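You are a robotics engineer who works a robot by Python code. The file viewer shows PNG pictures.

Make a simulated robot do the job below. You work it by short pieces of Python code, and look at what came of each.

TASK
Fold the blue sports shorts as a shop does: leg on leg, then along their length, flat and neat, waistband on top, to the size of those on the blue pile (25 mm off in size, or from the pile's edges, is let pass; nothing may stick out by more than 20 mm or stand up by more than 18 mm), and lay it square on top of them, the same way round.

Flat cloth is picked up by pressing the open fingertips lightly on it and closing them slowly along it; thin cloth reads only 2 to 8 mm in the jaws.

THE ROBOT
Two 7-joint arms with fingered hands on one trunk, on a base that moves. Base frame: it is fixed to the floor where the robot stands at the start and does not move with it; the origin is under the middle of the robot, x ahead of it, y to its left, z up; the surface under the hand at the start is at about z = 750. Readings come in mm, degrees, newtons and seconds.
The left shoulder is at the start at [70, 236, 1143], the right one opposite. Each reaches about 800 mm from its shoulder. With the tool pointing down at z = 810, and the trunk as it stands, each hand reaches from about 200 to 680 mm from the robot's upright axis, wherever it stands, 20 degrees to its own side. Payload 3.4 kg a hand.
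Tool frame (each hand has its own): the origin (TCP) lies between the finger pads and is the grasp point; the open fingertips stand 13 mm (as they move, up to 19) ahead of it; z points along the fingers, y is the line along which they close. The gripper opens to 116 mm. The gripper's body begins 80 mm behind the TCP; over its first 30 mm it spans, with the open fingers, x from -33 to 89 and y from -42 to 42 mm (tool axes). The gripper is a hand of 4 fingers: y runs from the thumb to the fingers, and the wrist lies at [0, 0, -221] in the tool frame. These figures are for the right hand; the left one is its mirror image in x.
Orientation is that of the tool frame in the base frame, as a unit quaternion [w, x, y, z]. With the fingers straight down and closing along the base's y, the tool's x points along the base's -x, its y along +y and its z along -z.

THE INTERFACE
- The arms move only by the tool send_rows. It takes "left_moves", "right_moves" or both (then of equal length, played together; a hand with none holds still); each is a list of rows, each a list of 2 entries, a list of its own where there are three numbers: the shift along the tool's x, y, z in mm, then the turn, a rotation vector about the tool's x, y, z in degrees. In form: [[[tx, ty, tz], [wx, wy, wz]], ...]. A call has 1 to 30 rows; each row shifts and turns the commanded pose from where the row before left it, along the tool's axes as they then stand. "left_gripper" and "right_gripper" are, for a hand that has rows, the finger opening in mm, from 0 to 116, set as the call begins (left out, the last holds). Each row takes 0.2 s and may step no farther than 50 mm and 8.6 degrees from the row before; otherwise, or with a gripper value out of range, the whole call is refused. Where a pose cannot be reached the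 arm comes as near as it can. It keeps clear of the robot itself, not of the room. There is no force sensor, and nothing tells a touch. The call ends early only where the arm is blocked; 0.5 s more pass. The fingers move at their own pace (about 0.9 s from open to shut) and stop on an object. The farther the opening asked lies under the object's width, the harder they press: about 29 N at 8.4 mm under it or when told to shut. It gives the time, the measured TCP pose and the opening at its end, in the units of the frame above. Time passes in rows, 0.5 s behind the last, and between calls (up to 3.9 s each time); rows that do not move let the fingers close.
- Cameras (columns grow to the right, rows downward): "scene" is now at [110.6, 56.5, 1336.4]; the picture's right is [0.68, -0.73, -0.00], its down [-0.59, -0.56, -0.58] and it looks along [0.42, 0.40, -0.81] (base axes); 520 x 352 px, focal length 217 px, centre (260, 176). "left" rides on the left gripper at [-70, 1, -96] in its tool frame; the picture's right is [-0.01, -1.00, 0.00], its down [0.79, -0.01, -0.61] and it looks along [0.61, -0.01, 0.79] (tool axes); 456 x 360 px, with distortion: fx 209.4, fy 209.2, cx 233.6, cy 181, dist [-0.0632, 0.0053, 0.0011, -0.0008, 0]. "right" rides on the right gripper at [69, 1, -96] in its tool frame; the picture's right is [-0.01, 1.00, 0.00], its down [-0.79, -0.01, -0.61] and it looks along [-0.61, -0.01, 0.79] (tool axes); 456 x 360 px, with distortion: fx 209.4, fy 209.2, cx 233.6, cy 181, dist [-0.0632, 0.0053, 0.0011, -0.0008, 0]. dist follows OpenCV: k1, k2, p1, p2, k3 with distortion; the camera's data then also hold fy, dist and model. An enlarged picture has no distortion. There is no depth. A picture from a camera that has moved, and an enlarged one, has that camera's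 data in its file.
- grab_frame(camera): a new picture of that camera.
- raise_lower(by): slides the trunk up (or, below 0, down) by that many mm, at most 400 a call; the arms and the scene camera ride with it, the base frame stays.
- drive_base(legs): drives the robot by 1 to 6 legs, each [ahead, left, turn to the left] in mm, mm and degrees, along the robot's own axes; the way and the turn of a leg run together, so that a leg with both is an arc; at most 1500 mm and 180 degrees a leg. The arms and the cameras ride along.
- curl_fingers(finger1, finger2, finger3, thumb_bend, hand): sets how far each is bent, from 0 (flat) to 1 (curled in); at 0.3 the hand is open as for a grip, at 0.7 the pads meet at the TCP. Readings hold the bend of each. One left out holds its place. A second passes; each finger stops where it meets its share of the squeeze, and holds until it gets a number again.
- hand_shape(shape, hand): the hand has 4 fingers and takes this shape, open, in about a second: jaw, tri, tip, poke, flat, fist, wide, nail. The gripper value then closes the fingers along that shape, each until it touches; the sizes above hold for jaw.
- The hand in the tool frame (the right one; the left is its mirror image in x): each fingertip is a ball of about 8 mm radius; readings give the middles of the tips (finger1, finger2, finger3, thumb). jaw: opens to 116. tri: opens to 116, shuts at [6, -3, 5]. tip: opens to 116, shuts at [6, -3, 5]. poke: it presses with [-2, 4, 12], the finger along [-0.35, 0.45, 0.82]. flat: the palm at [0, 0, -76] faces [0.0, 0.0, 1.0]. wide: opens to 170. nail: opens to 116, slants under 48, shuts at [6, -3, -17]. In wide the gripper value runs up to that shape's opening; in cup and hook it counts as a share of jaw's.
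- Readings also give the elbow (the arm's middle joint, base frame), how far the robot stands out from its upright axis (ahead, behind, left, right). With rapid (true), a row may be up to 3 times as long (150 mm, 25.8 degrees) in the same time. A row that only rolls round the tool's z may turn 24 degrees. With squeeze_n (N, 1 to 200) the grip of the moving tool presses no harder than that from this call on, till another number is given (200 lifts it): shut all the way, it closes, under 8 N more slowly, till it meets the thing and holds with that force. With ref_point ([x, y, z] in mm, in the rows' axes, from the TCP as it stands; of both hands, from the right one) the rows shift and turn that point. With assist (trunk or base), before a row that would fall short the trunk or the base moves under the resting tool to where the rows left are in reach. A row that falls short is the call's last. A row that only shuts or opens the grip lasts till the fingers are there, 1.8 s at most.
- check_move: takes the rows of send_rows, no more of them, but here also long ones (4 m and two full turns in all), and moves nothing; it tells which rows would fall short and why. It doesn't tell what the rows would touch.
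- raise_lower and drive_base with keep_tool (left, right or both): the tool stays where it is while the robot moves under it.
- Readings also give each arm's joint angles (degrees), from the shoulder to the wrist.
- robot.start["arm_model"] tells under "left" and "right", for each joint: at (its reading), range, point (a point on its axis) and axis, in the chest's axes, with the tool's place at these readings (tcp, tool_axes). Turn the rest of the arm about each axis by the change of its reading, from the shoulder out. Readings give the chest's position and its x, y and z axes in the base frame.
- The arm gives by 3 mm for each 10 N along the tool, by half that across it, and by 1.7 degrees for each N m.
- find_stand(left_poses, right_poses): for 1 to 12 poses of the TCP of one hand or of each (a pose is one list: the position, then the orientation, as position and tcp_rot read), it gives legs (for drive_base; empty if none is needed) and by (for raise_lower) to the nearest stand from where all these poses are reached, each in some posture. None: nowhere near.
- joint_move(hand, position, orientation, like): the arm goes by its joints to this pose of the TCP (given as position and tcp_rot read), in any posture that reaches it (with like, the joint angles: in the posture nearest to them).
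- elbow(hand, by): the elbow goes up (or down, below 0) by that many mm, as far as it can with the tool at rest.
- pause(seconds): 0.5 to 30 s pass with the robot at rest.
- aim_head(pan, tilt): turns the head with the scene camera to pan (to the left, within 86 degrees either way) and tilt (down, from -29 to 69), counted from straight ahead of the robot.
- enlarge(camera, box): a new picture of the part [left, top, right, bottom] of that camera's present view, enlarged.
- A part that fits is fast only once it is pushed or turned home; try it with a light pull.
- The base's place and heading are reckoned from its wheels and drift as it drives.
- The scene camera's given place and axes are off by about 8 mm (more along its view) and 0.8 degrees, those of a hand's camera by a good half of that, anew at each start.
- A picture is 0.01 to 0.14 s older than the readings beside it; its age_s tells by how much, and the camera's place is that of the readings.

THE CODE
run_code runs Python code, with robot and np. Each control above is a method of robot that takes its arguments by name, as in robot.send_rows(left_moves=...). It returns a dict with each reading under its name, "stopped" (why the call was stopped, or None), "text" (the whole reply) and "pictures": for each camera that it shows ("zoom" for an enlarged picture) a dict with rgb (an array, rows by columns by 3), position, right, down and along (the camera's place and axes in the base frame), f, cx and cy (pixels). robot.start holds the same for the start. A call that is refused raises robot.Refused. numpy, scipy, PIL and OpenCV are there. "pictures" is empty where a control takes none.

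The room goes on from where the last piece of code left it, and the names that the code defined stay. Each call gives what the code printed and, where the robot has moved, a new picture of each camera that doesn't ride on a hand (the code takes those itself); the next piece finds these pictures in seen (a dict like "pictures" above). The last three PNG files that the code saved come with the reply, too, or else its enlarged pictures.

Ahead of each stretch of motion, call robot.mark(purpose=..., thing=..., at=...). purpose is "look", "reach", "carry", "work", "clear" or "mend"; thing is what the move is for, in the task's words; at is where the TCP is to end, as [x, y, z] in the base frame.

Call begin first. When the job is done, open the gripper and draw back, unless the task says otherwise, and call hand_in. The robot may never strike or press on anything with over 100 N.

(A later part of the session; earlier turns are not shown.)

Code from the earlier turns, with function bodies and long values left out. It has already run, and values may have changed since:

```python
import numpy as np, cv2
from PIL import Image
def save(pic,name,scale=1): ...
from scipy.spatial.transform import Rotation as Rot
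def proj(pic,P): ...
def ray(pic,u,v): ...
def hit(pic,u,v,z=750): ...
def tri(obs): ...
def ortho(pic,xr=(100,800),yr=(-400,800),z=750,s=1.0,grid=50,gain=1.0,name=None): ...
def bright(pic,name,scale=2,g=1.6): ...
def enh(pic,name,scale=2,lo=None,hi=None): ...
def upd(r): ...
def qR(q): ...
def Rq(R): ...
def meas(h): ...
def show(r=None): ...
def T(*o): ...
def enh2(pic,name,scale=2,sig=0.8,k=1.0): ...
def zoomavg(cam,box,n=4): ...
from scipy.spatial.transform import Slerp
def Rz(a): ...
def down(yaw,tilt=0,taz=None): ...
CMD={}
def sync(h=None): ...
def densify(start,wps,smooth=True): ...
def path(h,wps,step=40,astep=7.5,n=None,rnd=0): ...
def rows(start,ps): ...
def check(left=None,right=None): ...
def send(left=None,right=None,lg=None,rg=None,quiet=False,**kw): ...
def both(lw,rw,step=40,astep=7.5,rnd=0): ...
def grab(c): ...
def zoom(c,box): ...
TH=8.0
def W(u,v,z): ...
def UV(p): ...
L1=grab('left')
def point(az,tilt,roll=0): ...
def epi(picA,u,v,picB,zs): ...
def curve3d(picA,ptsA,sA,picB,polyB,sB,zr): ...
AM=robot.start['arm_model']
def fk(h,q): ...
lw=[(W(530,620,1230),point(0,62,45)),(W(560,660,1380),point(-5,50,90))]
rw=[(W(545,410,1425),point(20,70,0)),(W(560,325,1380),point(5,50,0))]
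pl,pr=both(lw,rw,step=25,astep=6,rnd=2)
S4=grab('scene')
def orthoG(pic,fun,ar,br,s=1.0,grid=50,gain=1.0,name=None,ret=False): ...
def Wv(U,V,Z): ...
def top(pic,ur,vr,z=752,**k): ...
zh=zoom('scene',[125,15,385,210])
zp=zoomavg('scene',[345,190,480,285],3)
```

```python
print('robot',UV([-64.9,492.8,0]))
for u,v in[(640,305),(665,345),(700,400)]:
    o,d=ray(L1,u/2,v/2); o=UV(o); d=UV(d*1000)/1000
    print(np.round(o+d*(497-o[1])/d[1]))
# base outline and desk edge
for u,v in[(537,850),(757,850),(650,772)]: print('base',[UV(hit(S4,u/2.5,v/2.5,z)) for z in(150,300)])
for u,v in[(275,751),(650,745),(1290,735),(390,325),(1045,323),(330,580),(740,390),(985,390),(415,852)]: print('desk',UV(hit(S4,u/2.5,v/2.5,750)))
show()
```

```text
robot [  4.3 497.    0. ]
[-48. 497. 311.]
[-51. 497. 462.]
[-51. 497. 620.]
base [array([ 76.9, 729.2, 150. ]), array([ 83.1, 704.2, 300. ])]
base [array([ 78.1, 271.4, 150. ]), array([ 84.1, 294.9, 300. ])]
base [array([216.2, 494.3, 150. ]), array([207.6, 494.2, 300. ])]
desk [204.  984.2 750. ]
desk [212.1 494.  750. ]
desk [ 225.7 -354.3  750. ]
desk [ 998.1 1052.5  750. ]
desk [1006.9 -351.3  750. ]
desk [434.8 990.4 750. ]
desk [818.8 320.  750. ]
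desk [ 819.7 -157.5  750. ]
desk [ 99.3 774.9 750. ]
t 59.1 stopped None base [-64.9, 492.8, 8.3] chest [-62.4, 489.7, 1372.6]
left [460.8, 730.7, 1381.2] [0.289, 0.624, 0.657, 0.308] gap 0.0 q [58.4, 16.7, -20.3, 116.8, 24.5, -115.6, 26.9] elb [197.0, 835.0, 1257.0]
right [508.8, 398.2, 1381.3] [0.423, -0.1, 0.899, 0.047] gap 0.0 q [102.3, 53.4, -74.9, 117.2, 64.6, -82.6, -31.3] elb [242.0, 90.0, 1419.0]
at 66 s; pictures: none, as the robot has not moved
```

```python
robot.mark(purpose='work',thing='blue sports shorts',at=list(W(300,220,1345)))
r=upd(robot.drive_base(legs=[[-130,0,0]])); show(); sync()
print(UV(CMD['left'][0]),UV(CMD['right'][0]))
S5=grab('scene')
zh2=zoom('scene',[125,15,385,210]); bright(zh2,'a.png',2.4,2.0)
for tl in(40,30):
    lw=[(W(290,572,1375),point(-10,tl,90))]; rw=[(W(300,222,1375),point(5,tl,0))]
    pl,pr=both(lw,rw,step=25,astep=6); c=check(left=pl,right=pr)
```

```text
t 68.5 stopped None base [-194.2, 468.6, 8.4] chest [-186.7, 471.4, 1372.6]
left [335.6, 714.5, 1380.3] [0.289, 0.622, 0.659, 0.309] gap 0.0 q [58.3, 16.7, -20.3, 116.9, 24.5, -115.5, 26.9] elb [69.0, 818.0, 1257.0]
right [384.7, 382.2, 1380.4] [0.421, -0.104, 0.9, 0.049] gap 0.0 q [102.2, 53.4, -74.8, 117.2, 64.8, -82.5, -31.4] elb [117.9, 73.0, 1419.0]
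[ 431.8  660.8 1380.3] [ 434.1  324.9 1380.4]
every row is in reach
left fingertips at the last pose, as now bent (base frame): [[221.0, 587.0, 1378.0], [217.0, 625.0, 1375.0], [205.0, 625.0, 1366.0], [208.0, 587.0, 1374.0]]
right fingertips at the last pose, as now bent (base frame): [[253.0, 267.0, 1359.0], [279.0, 275.0, 1385.0], [282.0, 258.0, 1385.0], [254.0, 259.0, 1359.0]]
every row is in reach
left fingertips at the last pose, as now bent (base frame): [[221.0, 587.0, 1375.0], [217.0, 625.0, 1373.0], [203.0, 625.0, 1367.0], [208.0, 587.0, 1373.0]]
right fingertips at the last pose, as now bent (base frame): [[250.0, 266.0, 1361.0], [280.0, 275.0, 1382.0], [284.0, 259.0, 1382.0], [251.0, 258.0, 1361.0]]
at 71 s; pictures: scene, a.png
```

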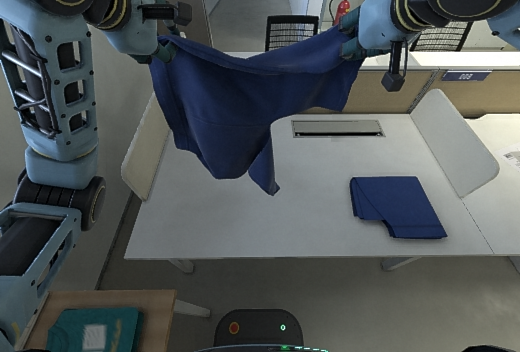

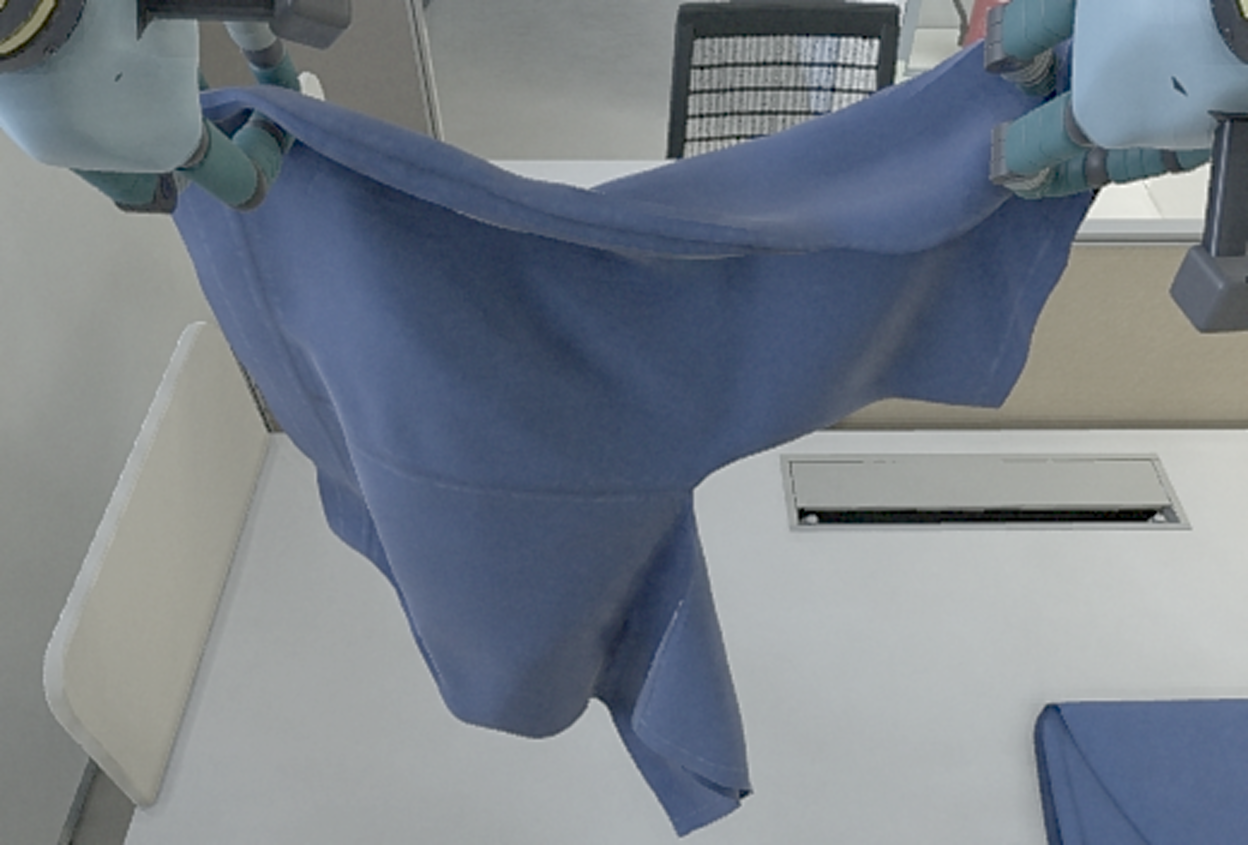

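```python
show()
lw=[(W(290,575,1375),point(-8,32,90))]; rw=[(W(305,225,1375),point(8,32,0))]
pl,pr=both(lw,rw,n=None) if False else both(lw,rw,step=16,astep=4)
def ease(ps,start):
    """re-time a sampled path with a soft start and end"""
    P=np.array([start[0]]+[p[0] for p in ps]); Rs=Rot.concatenate([start[1]]+[p[1] for p in ps]); n=len(ps)
    t=np.linspace(0,1,n+1); s=np.clip((t*t*(3-2*t))*n,0,n); idx=np.arange(n+1)
    Q=np.stack([np.interp(s,idx,P[:,k]) for k in range(3)],1); RR=Slerp(idx,Rs)(s)
    return [(Q[i],RR[i]) for i in range(1,n+1)]
pl=ease(pl,CMD['left']); pr=ease(pr,CMD['right'])
c=check(left=pl,right=pr)
if 'every row is in reach' in c['text']:
    send(left=pl,right=pr)
    S6=grab('scene'); bright(S6,'s.png',2.5,1.7)
```

```text
t 68.5 stopped None base [-194.2, 468.6, 8.4] chest [-186.7, 471.4, 1372.6]
left [335.6, 714.5, 1380.3] [0.289, 0.622, 0.659, 0.309] gap 0.0 q [58.3, 16.7, -20.3, 116.9, 24.5, -115.5, 26.9] elb [69.0, 818.0, 1257.0]
right [384.7, 382.2, 1380.4] [0.421, -0.104, 0.9, 0.049] gap 0.0 q [102.2, 53.4, -74.8, 117.2, 64.8, -82.5, -31.4] elb [117.9, 73.0, 1419.0]
every row is in reach
left fingertips at the last pose, as now bent (base frame): [[221.0, 590.0, 1376.0], [216.0, 628.0, 1374.0], [203.0, 628.0, 1367.0], [208.0, 590.0, 1373.0]]
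right fingertips at the last pose, as now bent (base frame): [[255.0, 269.0, 1360.0], [284.0, 280.0, 1383.0], [288.0, 263.0, 1383.0], [256.0, 261.0, 1361.0]]
left at [ 205.4  609.1 1375. ] err [-1.8 -0.7  0. ] ang 0.3 gap 0.0 tipz [7.9, 6.0, 6.0, 3.3] q [94.5, 31.6, -54.7, 123.5, 80.4, -114.3, 75.2]
right at [ 268.7  264.9 1375.7] err [-2.  -0.4  0.7] ang 0.3 gap 0.0 tipz [6.0, 2.9, 2.4, 4.8] q [106.6, 76.9, -66.2, 127.5, 95.2, -95.9, -46.1]
at 78 s; pictures: scene, s.png
```

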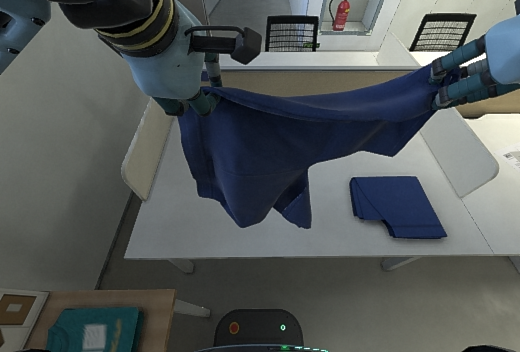

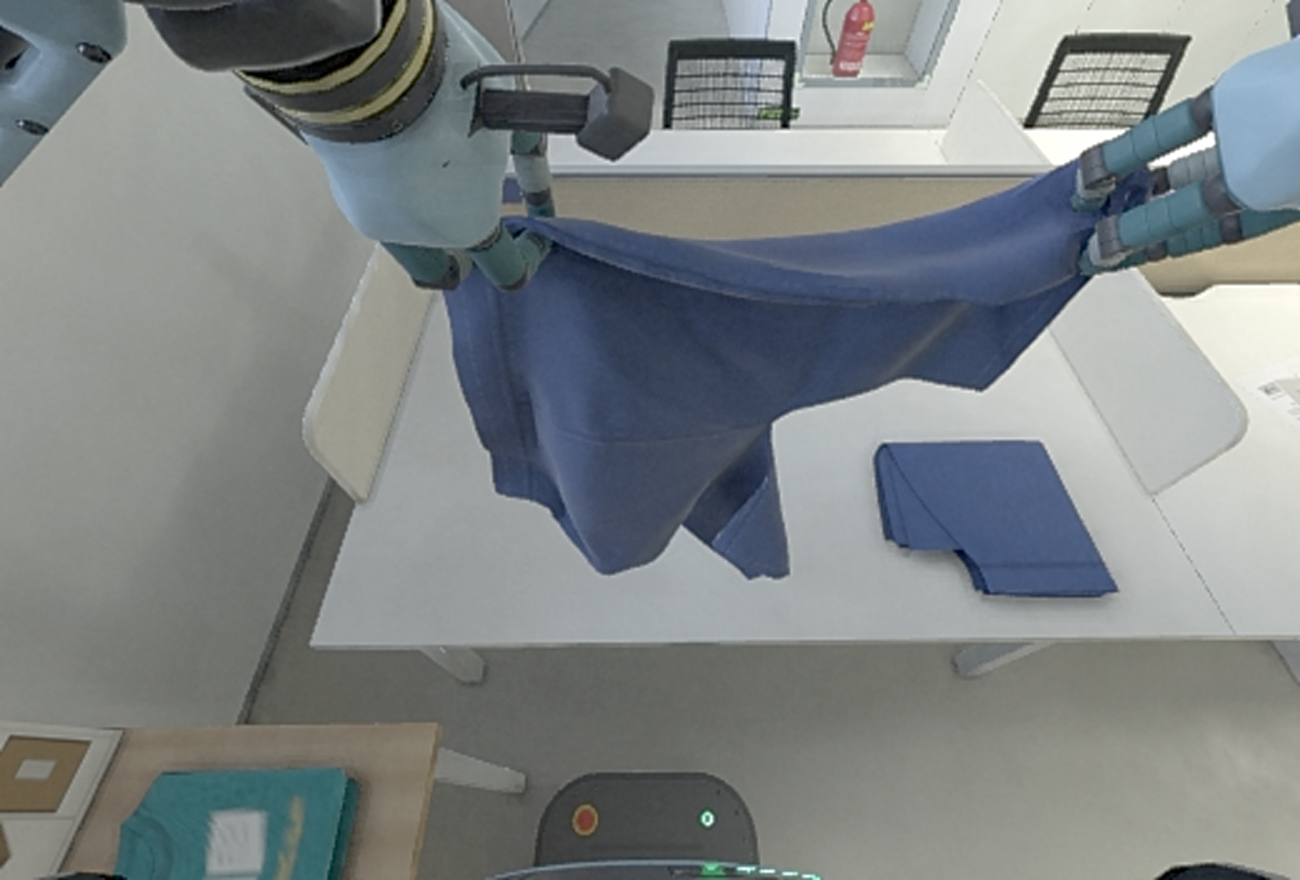

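```python
S6=grab('scene')
zh3=zoom('scene',[180,140,340,250]); bright(zh3,'a.png',2.2,2.0)
for u,v in[(752,580),(788,575),(607,574),(497,493)]:
    print((u,v),[UV(hit(S6,u/2.5,v/2.5,z)) for z in(760,800,850,900,950,1000)])
for u,v in[(430,648),(480,680),(955,665)]: print('foot',UV(hit(S6,u/2.5,v/2.5,0)))
```

```text
(752, 580) [array([305.4, 339.3, 760. ]), array([290.5, 346.9, 800. ]), array([272. , 356.5, 850. ]), array([253.4, 366. , 900. ]), array([234.8, 375.5, 950. ]), array([ 216.3,  385.1, 1000. ])]
(788, 575) [array([313.7, 283.1, 760. ]), array([298.4, 293.5, 800. ]), array([279.3, 306.6, 850. ]), array([260.2, 319.6, 900. ]), array([241.2, 332.6, 950. ]), array([ 222.1,  345.6, 1000. ])]
(607, 574) [array([313.5, 561.7, 760. ]), array([298.3, 558.3, 800. ]), array([279.2, 554. , 850. ]), array([260.1, 549.7, 900. ]), array([241.1, 545.5, 950. ]), array([ 222. ,  541.2, 1000. ])]
(497, 493) [array([454.7, 755.1, 760. ]), array([432.4, 742. , 800. ]), array([404.6, 725.7, 850. ]), array([376.7, 709.4, 900. ]), array([348.9, 693.2, 950. ]), array([ 321.1,  676.9, 1000. ])]
foot [ 387.3 1106.5    0. ]
foot [305.6 952.6   0. ]
foot [ 351.8 -334.4    0. ]
at 83 s; pictures: a.png
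```

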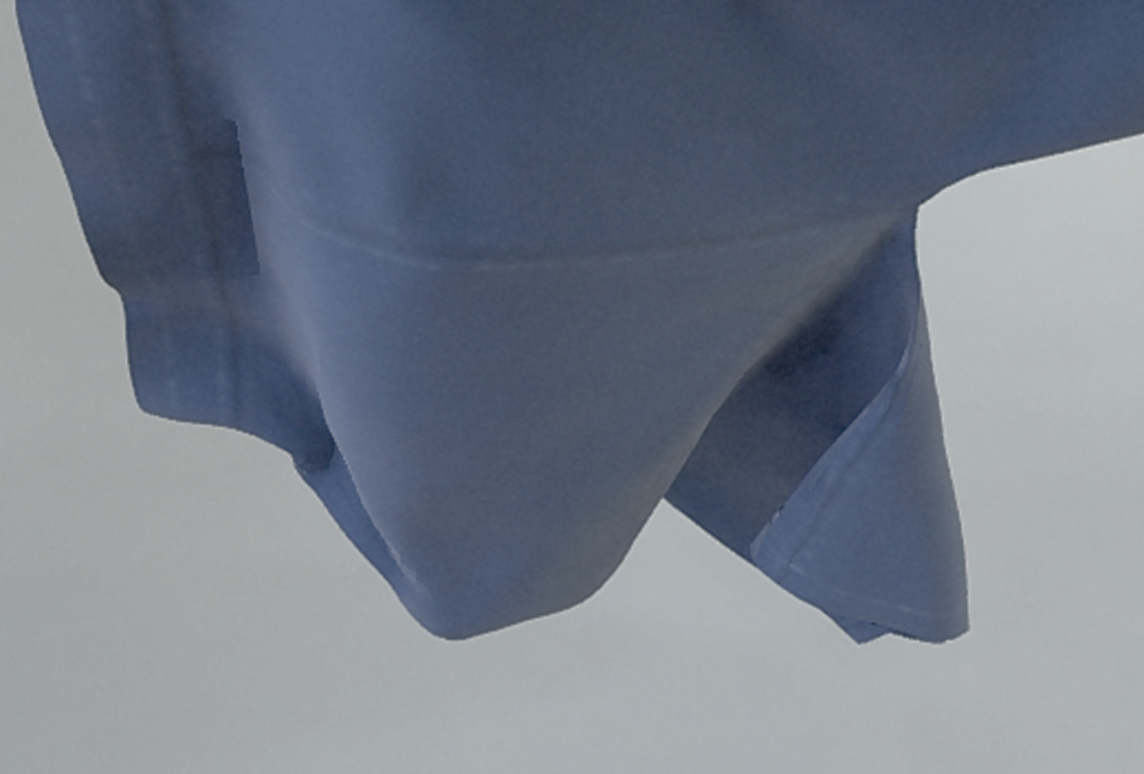

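```python
def RL(t): return point(12,t,90)
def RRt(t): return point(14,t,0)
lw=[(W(245,575,1345),point(-5,22,90)),(W(290,597,1240),point(3,20,90)),(W(359,629,1135),RL(18)),(W(407,645,1086),RL(15))]
rw=[(W(258,225,1345),point(10,26,0)),(W(345,255,1240),point(12,24,0)),(W(452,291,1135),RRt(22)),(W(500,307,1086),RRt(20))]
def sync_paths(lw,rw,step=25,astep=6,rnd=2):
    """both hands pass their k-th waypoints together"""
    PL=[CMD['left']]+lw; PR=[CMD['right']]+rw; c=[0]
    for i in range(1,len(PL)):
        c.append(c[-1]+max(1e-3,*[max(np.linalg.norm(P[i][0]-P[i-1][0])/step,np.degrees((P[i-1][1].inv()*P[i][1]).magnitude())/astep) for P in(PL,PR)]))
    c=np.array(c); N=max(1,int(np.ceil(c[-1]))); t=np.clip(np.linspace(0,c[-1],N+1),0,c[-1]); out=[]
    for P in(PL,PR):
        A=np.array([p[0] for p in P],float); Q=np.stack([np.interp(t,c,A[:,k]) for k in range(3)],1)
        for _ in range(rnd): Q[1:-1]=0.25*Q[:-2]+0.5*Q[1:-1]+0.25*Q[2:]
        RR=Slerp(c,Rot.concatenate([p[1] for p in P]))(t); out.append([(Q[i],RR[i]) for i in range(1,N+1)])
    return out
pl,pr=sync_paths(lw,rw,step=20)
print(len(pl),[round(float(np.linalg.norm(a[0]-b[0]))) for a,b in zip(pl,pr)])
c=check(left=pl,right=pr)
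if 'every row is in reach' in c['text']:
    robot.mark(purpose='work',thing='blue sports shorts',at=list(W(805,410,775)))
    send(left=pl,right=pr)
    S6=grab('scene'); bright(S6,'s.png',2.5,1.7)
```

```text
21 [350, 350, 350, 349, 348, 348, 347, 347, 347, 347, 347, 347, 348, 348, 349, 349, 350, 350, 351, 351, 351]
every row is in reach
left fingertips at the last pose, as now bent (base frame): [[333.0, 682.0, 1082.0], [314.0, 716.0, 1083.0], [300.0, 710.0, 1079.0], [320.0, 677.0, 1084.0]]
right fingertips at the last pose, as now bent (base frame): [[435.0, 375.0, 1075.0], [466.0, 389.0, 1090.0], [472.0, 374.0, 1090.0], [437.0, 367.0, 1075.0]]
left at [ 311.5  694.1 1086.7] err [-1.8 -1.3  0.7] ang 0.2 gap 0.0 tipz [7.9, 6.0, 6.0, 3.3] q [81.3, 39.0, -91.6, 99.2, 67.5, -79.6, 74.3]
right at [ 451.5  373.2 1086.9] err [-0.9 -0.4  0.9] ang 0.4 gap 0.0 tipz [6.0, 2.9, 2.4, 4.8] q [79.3, 38.4, -87.5, 79.2, 72.3, -66.7, -59.8]
at 90 s; pictures: scene, s.png
```

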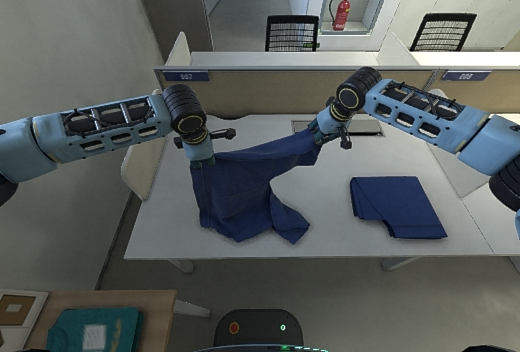

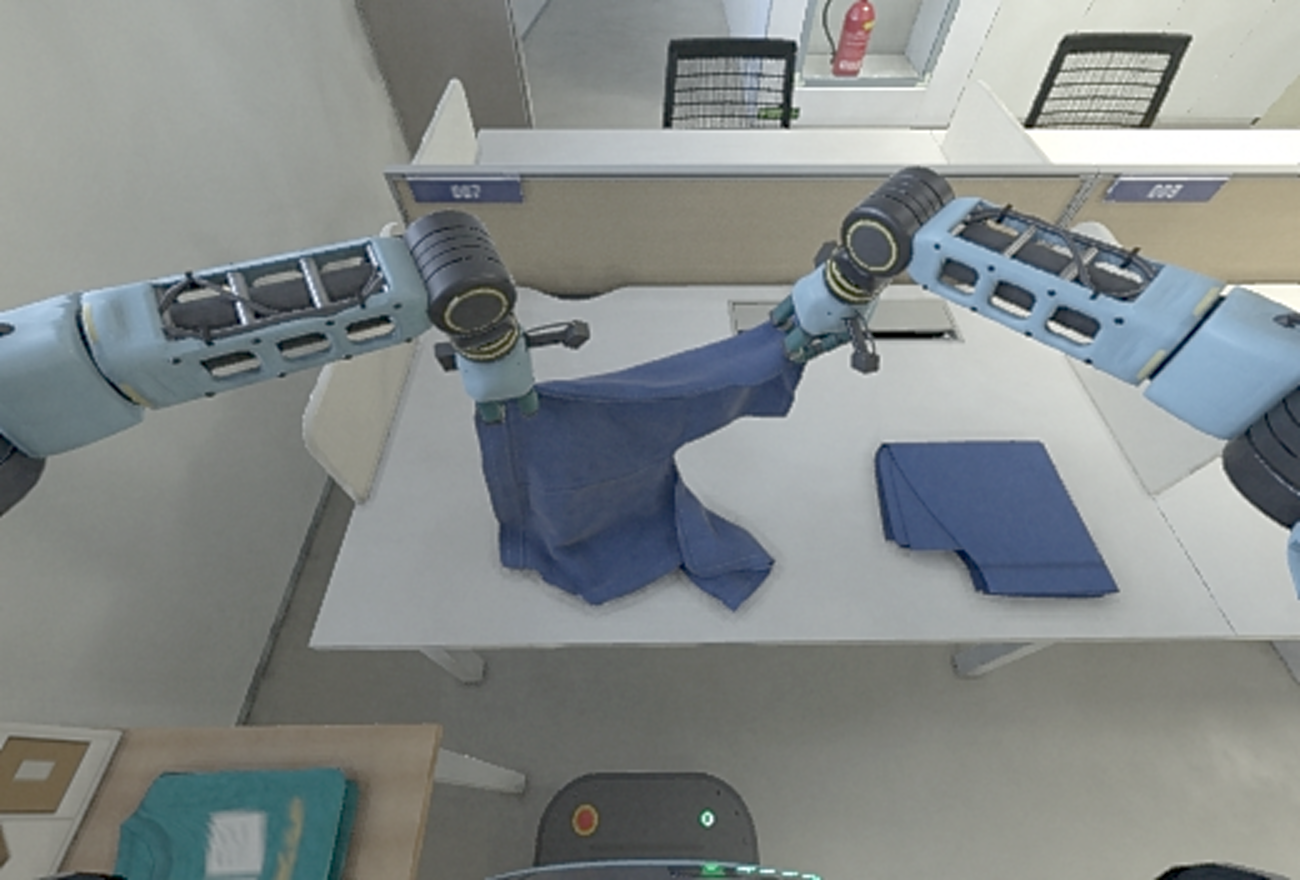

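```python
r=upd(robot.drive_base(legs=[[150,0,0]],keep_tool='both')); show(); 
print([np.round(meas(h)[0]-CMD[h][0],1) for h in('left','right')]); sync()
lw=[(W(560,697,930),RL(12))]; rw=[(W(653,359,930),RRt(18))]
pl,pr=sync_paths(lw,rw,step=22)
c=check(left=pl,right=pr)
if 'every row is in reach' in c['text']:
    send(left=pl,right=pr)
    S6=grab('scene'); bright(S6,'s.png',2.5,1.7)
```

```text
t 94.0 stopped None base [-45.9, 495.3, 8.2] chest [-40.5, 492.4, 1371.7]
left [311.5, 694.0, 1087.0] [0.076, 0.57, 0.811, 0.107] gap 0.0 q [78.8, 51.9, -94.3, 134.2, 60.6, -86.7, 95.6] elb [147.0, 958.0, 1333.0]
right [451.4, 372.8, 1086.7] [0.172, -0.186, 0.967, 0.031] gap 0.0 q [77.6, 59.9, -90.8, 120.9, 62.7, -70.5, -38.0] elb [248.0, 72.0, 1337.0]
[array([-1.8, -1.4,  1. ]), array([-1. , -0.8,  0.7])]
every row is in reach
left fingertips at the last pose, as now bent (base frame): [[479.0, 756.0, 925.0], [460.0, 789.0, 925.0], [445.0, 784.0, 922.0], [466.0, 751.0, 927.0]]
right fingertips at the last pose, as now bent (base frame): [[579.0, 448.0, 919.0], [611.0, 463.0, 933.0], [618.0, 447.0, 933.0], [582.0, 440.0, 920.0]]
left at [457.4 768.5 929.7] err [-0.1  0.3 -0.3] ang 0.2 gap 0.0 tipz [7.9, 6.0, 6.0, 3.3] q [67.0, 37.1, -97.5, 81.0, 62.1, -61.0, 65.3]
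right at [596.6 447.2 930.6] err [-0.1  0.8  0.6] ang 0.2 gap 0.0 tipz [6.0, 2.9, 2.4, 4.8] q [65.1, 18.6, -90.5, 51.7, 67.5, -52.3, -63.4]
at 98 s; pictures: scene, s.png
```

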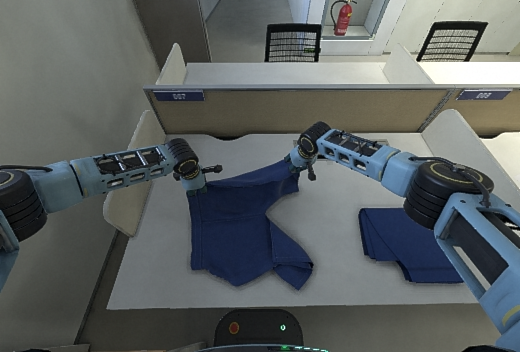

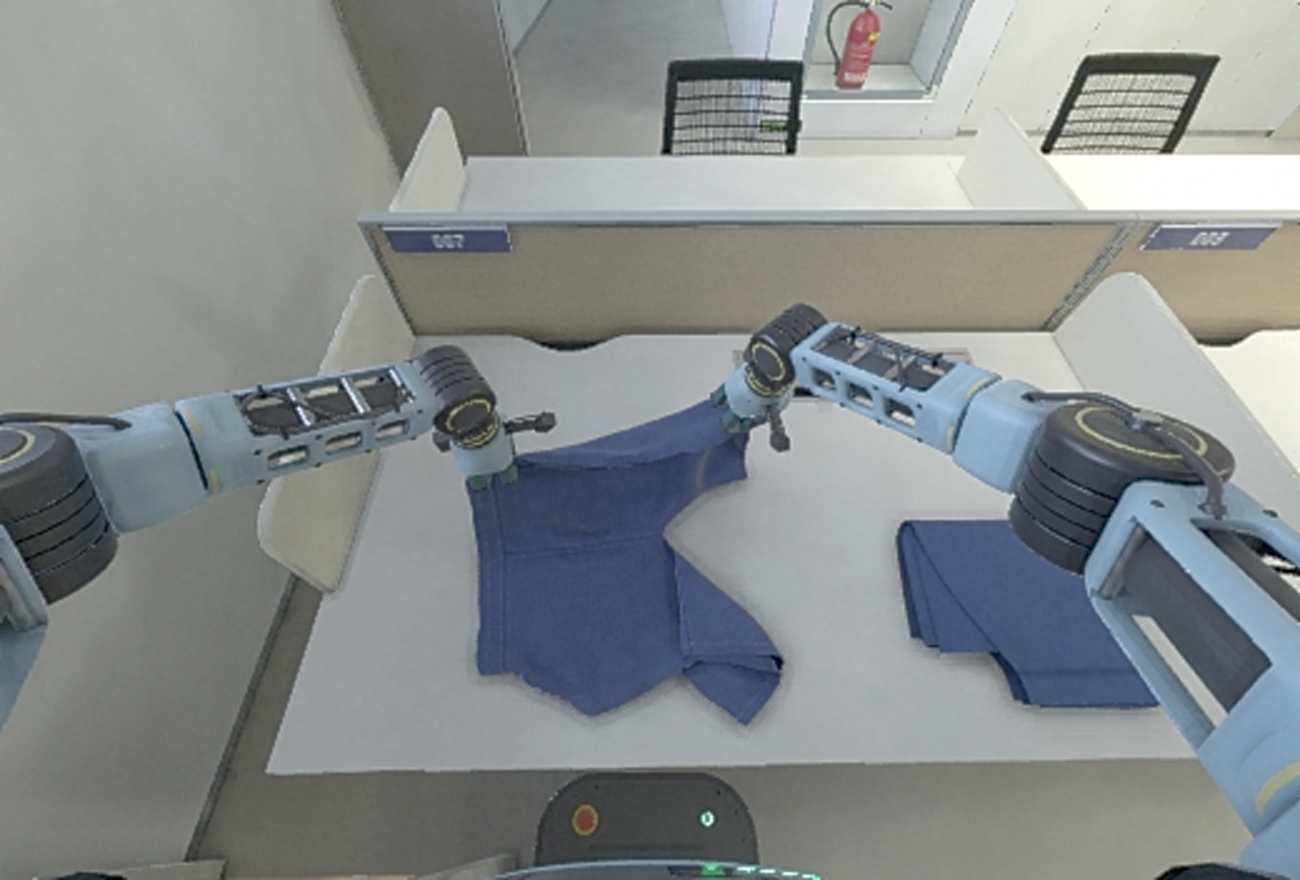

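```python
za=zoomavg('scene',[175,150,335,300],2); bright(za,'a.png',2.6,2.1)
top(za,(200,800),(200,850),s=1.6,gain=2.1,name='o.png')
```

```text
at 98 s; pictures: a.png, o.png
```

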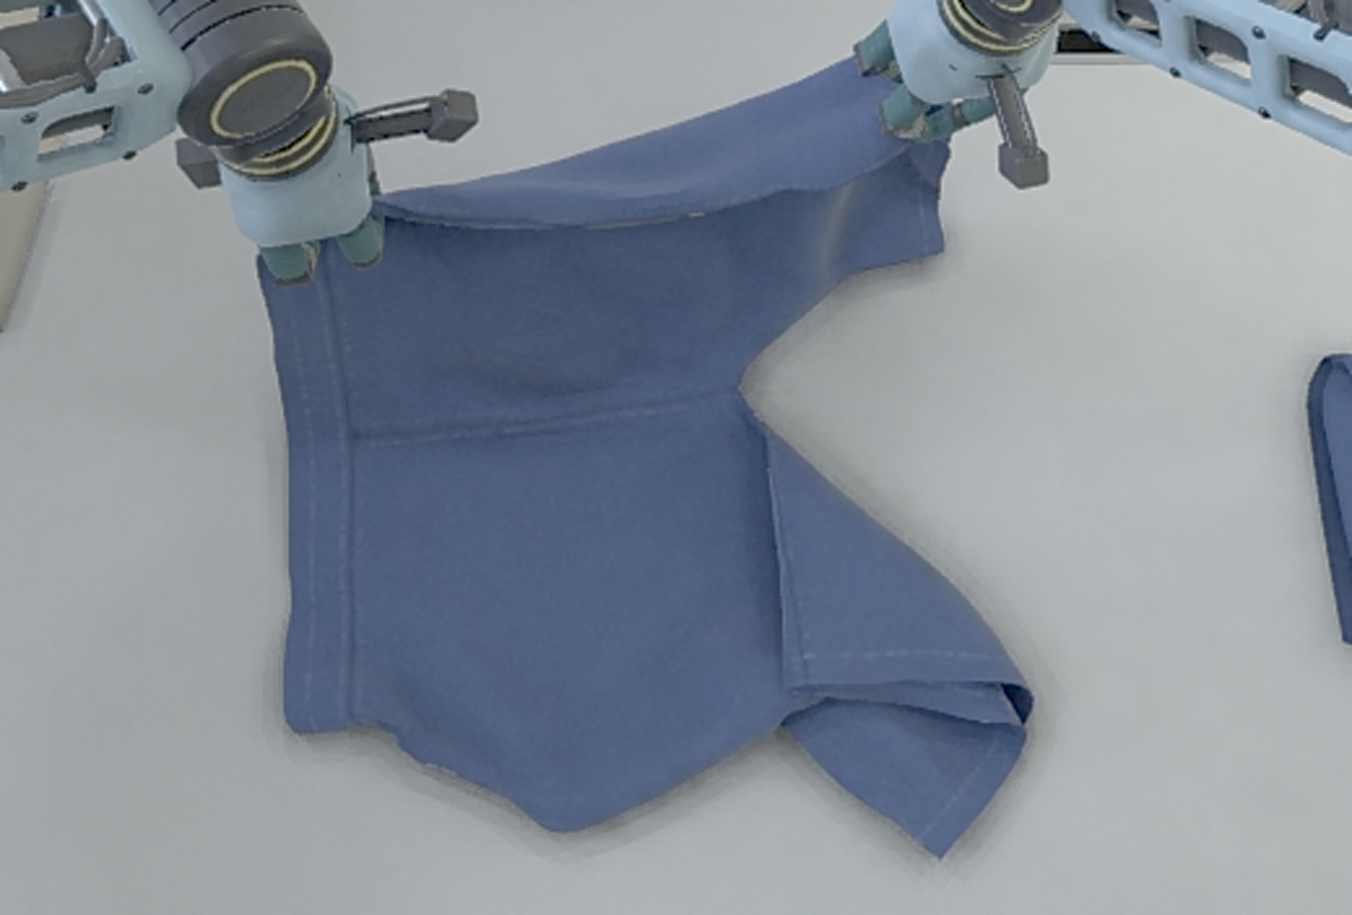

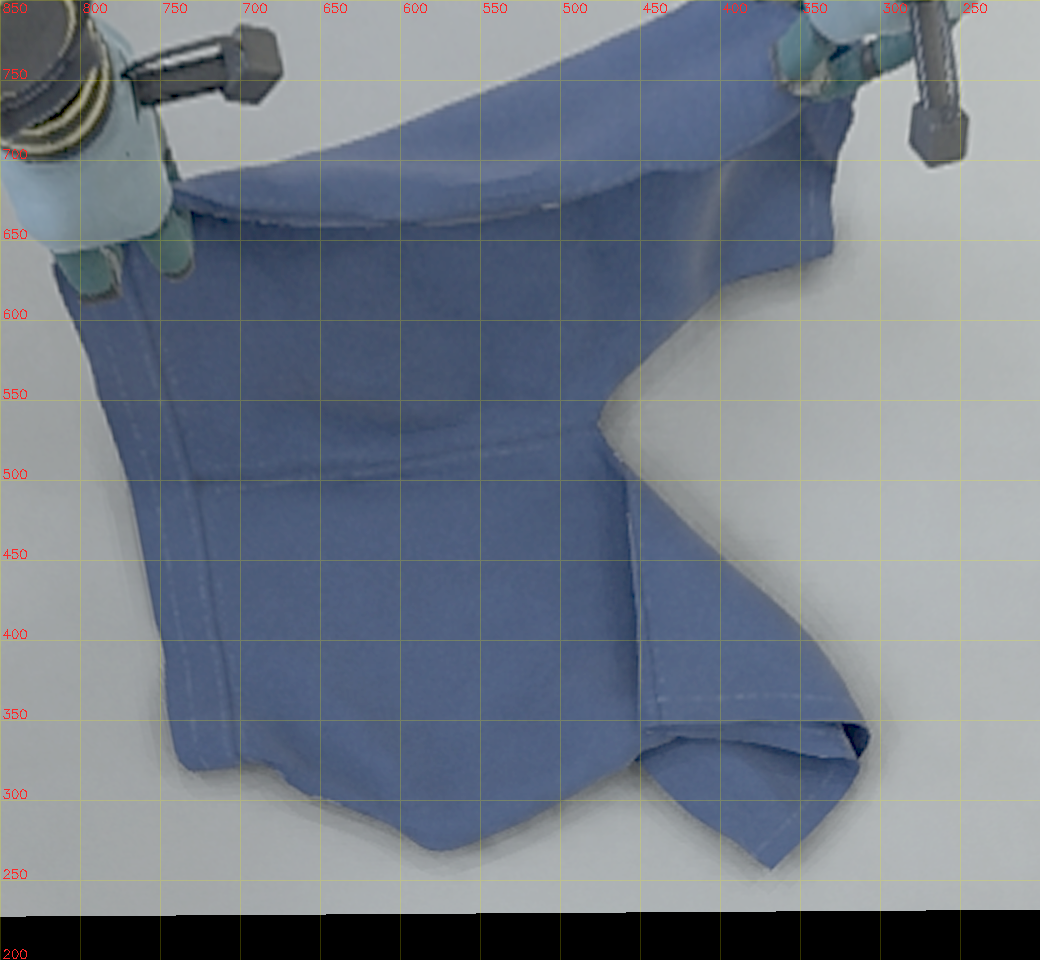

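```python
r=upd(robot.drive_base(legs=[[130,0,0]],keep_tool='both')); print(r['stopped'])
r=upd(robot.raise_lower(by=-170,keep_tool='both')); show()
print([np.round(meas(h)[0]-CMD[h][0],1) for h in('left','right')], UV(list(r['robot x, y, heading'][:2])+[0])); sync()
lw=[(W(635,735,845),point(14,6,90)),(W(688,756,790),point(16,0,90))]; rw=[(W(742,395,850),point(16,12,0)),(W(808,422,792),point(18,8,0))]
pl,pr=sync_paths(lw,rw,step=18)
print([round(float(np.linalg.norm(a[0]-b[0]))) for a,b in zip(pl,pr)])
c=check(left=pl,right=pr)
if 'every row is in reach' in c['text']:
    send(left=pl,right=pr)
    S6=grab('scene'); bright(S6,'s.png',2.5,1.7)
    top(S6,(200,1000),(150,950),s=1.3,gain=2.0,name='o.png')
```

```text
None
t 103.9 stopped None base [84.3, 511.7, 8.7] chest [85.4, 512.0, 1204.5]
left [455.0, 769.7, 930.9] [0.059, 0.571, 0.815, 0.085] gap 0.0 q [79.9, 61.3, -90.9, 129.8, 68.1, -83.8, 81.4] elb [235.0, 1002.0, 1177.0]
right [594.2, 448.2, 932.5] [0.153, -0.189, 0.97, 0.031] gap 0.0 q [78.4, 47.1, -87.7, 111.9, 65.8, -76.0, -36.5] elb [414.0, 139.0, 1164.0]
[array([-2.5,  1.5,  0.9]), array([-2.5,  1.8,  2.5])] [154.7 495.    0. ]
[351, 352, 353, 354, 354, 355, 356, 356, 356, 356, 355, 355, 355]
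right hand would fall short: row 12, 13 (row 12: the arm is stretched; short by 6.0 mm and 0.0 degrees; the last pose is in reach with the trunk moved by -100.0 mm; with assist the robot looks for a place from which the rows are in reach)
left fingertips at the last pose, as now bent (base frame): [[598.0, 833.0, 781.0], [576.0, 866.0, 783.0], [562.0, 859.0, 783.0], [586.0, 828.0, 786.0]]
right fingertips at the last pose, as now bent (base frame): [[724.0, 528.0, 782.0], [757.0, 546.0, 791.0], [764.0, 531.0, 791.0], [727.0, 521.0, 783.0]]
at 104 s; pictures: scene
```

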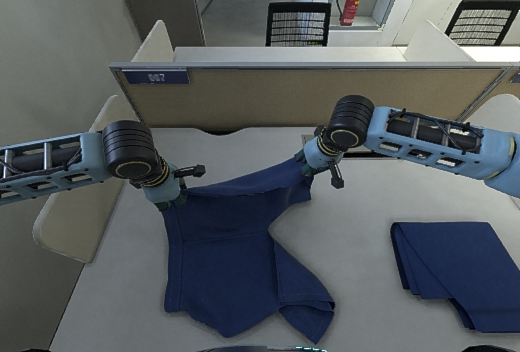

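```python
rw=[(W(742,395,850),point(16,17,0)),(W(808,422,792),point(18,17,0))]
pl,pr=sync_paths(lw,rw,step=18)
c=check(left=pl,right=pr)
if 'every row is in reach' in c['text']:
    send(left=pl,right=pr)
    S6=grab('scene')
    za=zoomavg('scene',[130,110,390,350],2); bright(za,'a.png',2.6,2.1)
    top(za,(200,1000),(150,950),s=1.3,gain=2.0,name='o.png')
```

```text
every row is in reach
left fingertips at the last pose, as now bent (base frame): [[598.0, 833.0, 781.0], [576.0, 866.0, 783.0], [562.0, 859.0, 783.0], [586.0, 828.0, 786.0]]
right fingertips at the last pose, as now bent (base frame): [[726.0, 529.0, 780.0], [757.0, 546.0, 794.0], [764.0, 531.0, 794.0], [729.0, 522.0, 781.0]]
left at [575.2 844.8 789.2] err [-0.9  0.4 -0.8] ang 0.3 gap 0.0 tipz [7.9, 6.0, 6.0, 2.5] q [69.5, 40.0, -92.8, 71.7, 79.4, -70.2, 49.7]
right at [743.3 530.6 790.9] err [ 1.9  0.3 -1.1] ang 0.3 gap 0.0 tipz [6.0, 2.9, 2.4, 4.8] q [68.6, 0.2, -87.0, 26.8, 73.4, -55.6, -77.4]
at 107 s; pictures: scene, a.png, o.png
```

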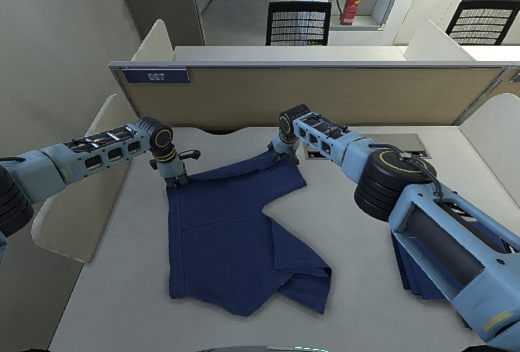

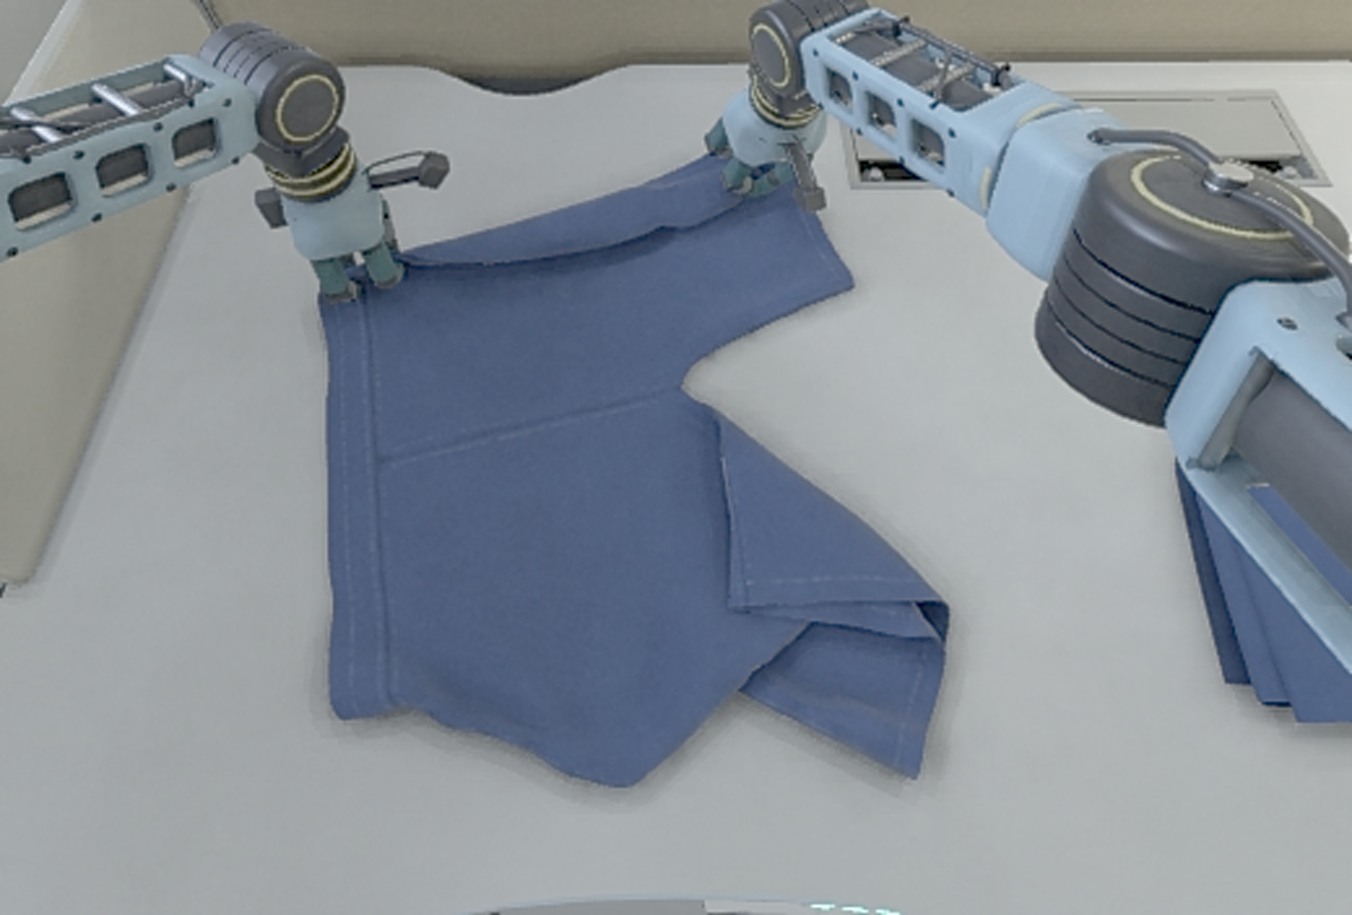

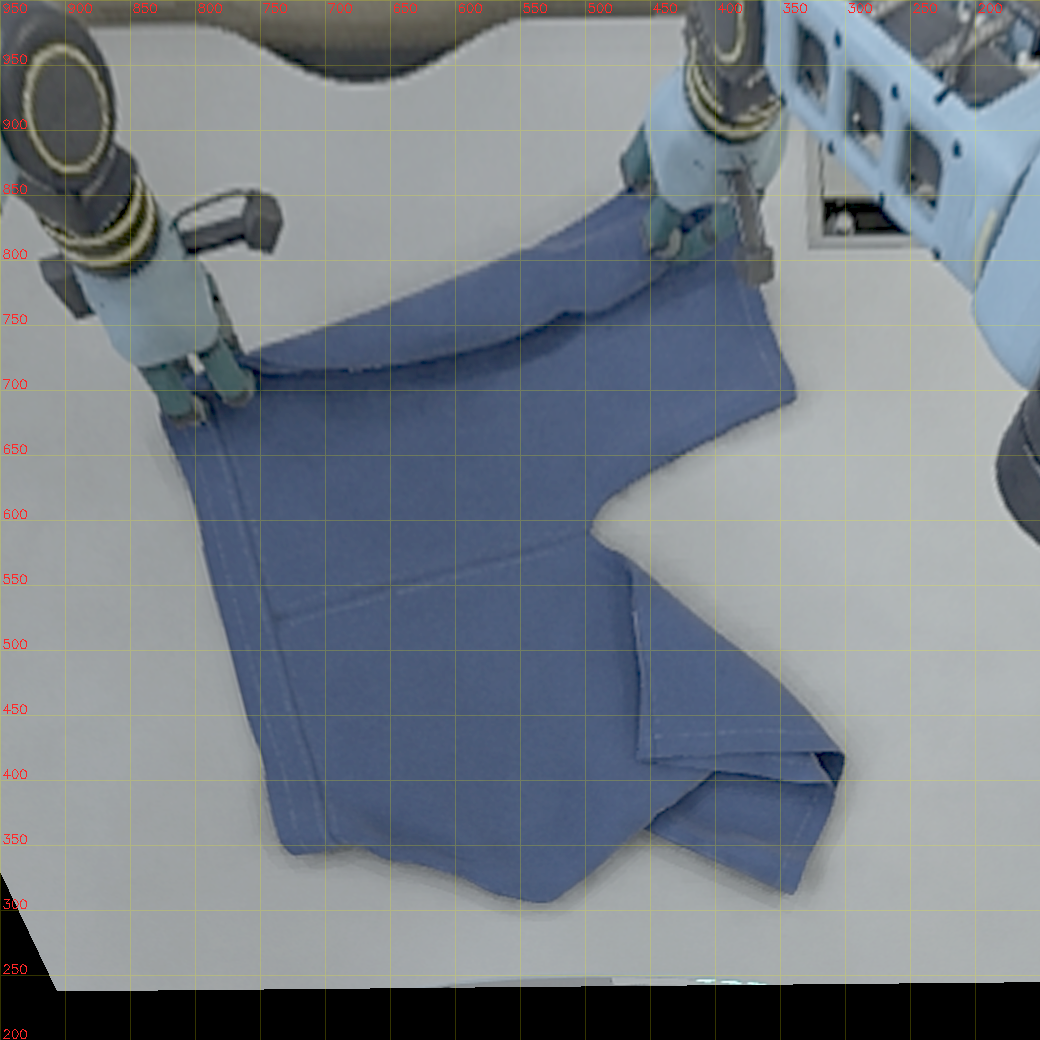

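```python
robot.mark(purpose='clear',thing='blue sports shorts',at=list(W(800,422,880)))
send(left=[CMD['left']]*3,right=[CMD['right']]*3,lg=55,rg=64)
lw=[(W(700,760,830),point(16,0,90)),(W(690,775,900),point(12,0,90))]; rw=[(W(820,425,835),point(18,20,0)),(W(812,415,905),point(18,18,0))]
pl,pr=sync_paths(lw,rw,step=25)
c=check(left=pl,right=pr)
send(left=pl,right=pr)
za=zoomavg('scene',[130,100,390,350],2); bright(za,'a.png',2.6,2.1)
top(za,(200,1000),(150,950),s=1.3,gain=2.0,name='o.png')
R5=grab('right'); bright(R5,'r.png')
```

```text
left at [576.9 845.2 789. ] err [ 0.8  0.8 -1. ] ang 0.5 gap 55.8 tipz [5.0, 4.5, 4.8, 3.6] q [69.6, 39.6, -92.7, 71.0, 79.6, -70.3, 49.4]
right at [743.  531.1 791.1] err [ 1.6  0.8 -0.9] ang 0.3 gap 64.2 tipz [5.0, 4.5, 5.3, 4.3] q [68.6, 0.5, -87.2, 27.7, 73.2, -55.6, -76.8]
every row is in reach
left fingertips at the last pose, as now bent (base frame): [[617.0, 858.0, 894.0], [604.0, 894.0, 894.0], [536.0, 869.0, 894.0], [549.0, 834.0, 895.0]]
right fingertips at the last pose, as now bent (base frame): [[715.0, 553.0, 893.0], [748.0, 569.0, 905.0], [783.0, 496.0, 905.0], [750.0, 481.0, 894.0]]
left at [576.6 864.  899. ] err [ 1.2  0.5 -1. ] ang 0.2 gap 55.8 tipz [5.0, 4.5, 4.8, 3.6] q [78.3, 47.8, -87.0, 81.5, 82.8, -83.0, 45.6]
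right at [747.8 525.  904.2] err [ 1.5  1.  -0.8] ang 0.3 gap 64.2 tipz [5.0, 4.5, 5.3, 4.3] q [77.9, 13.5, -84.1, 52.3, 71.4, -68.4, -67.0]
at 112 s; pictures: scene, a.png, o.png, r.png
```

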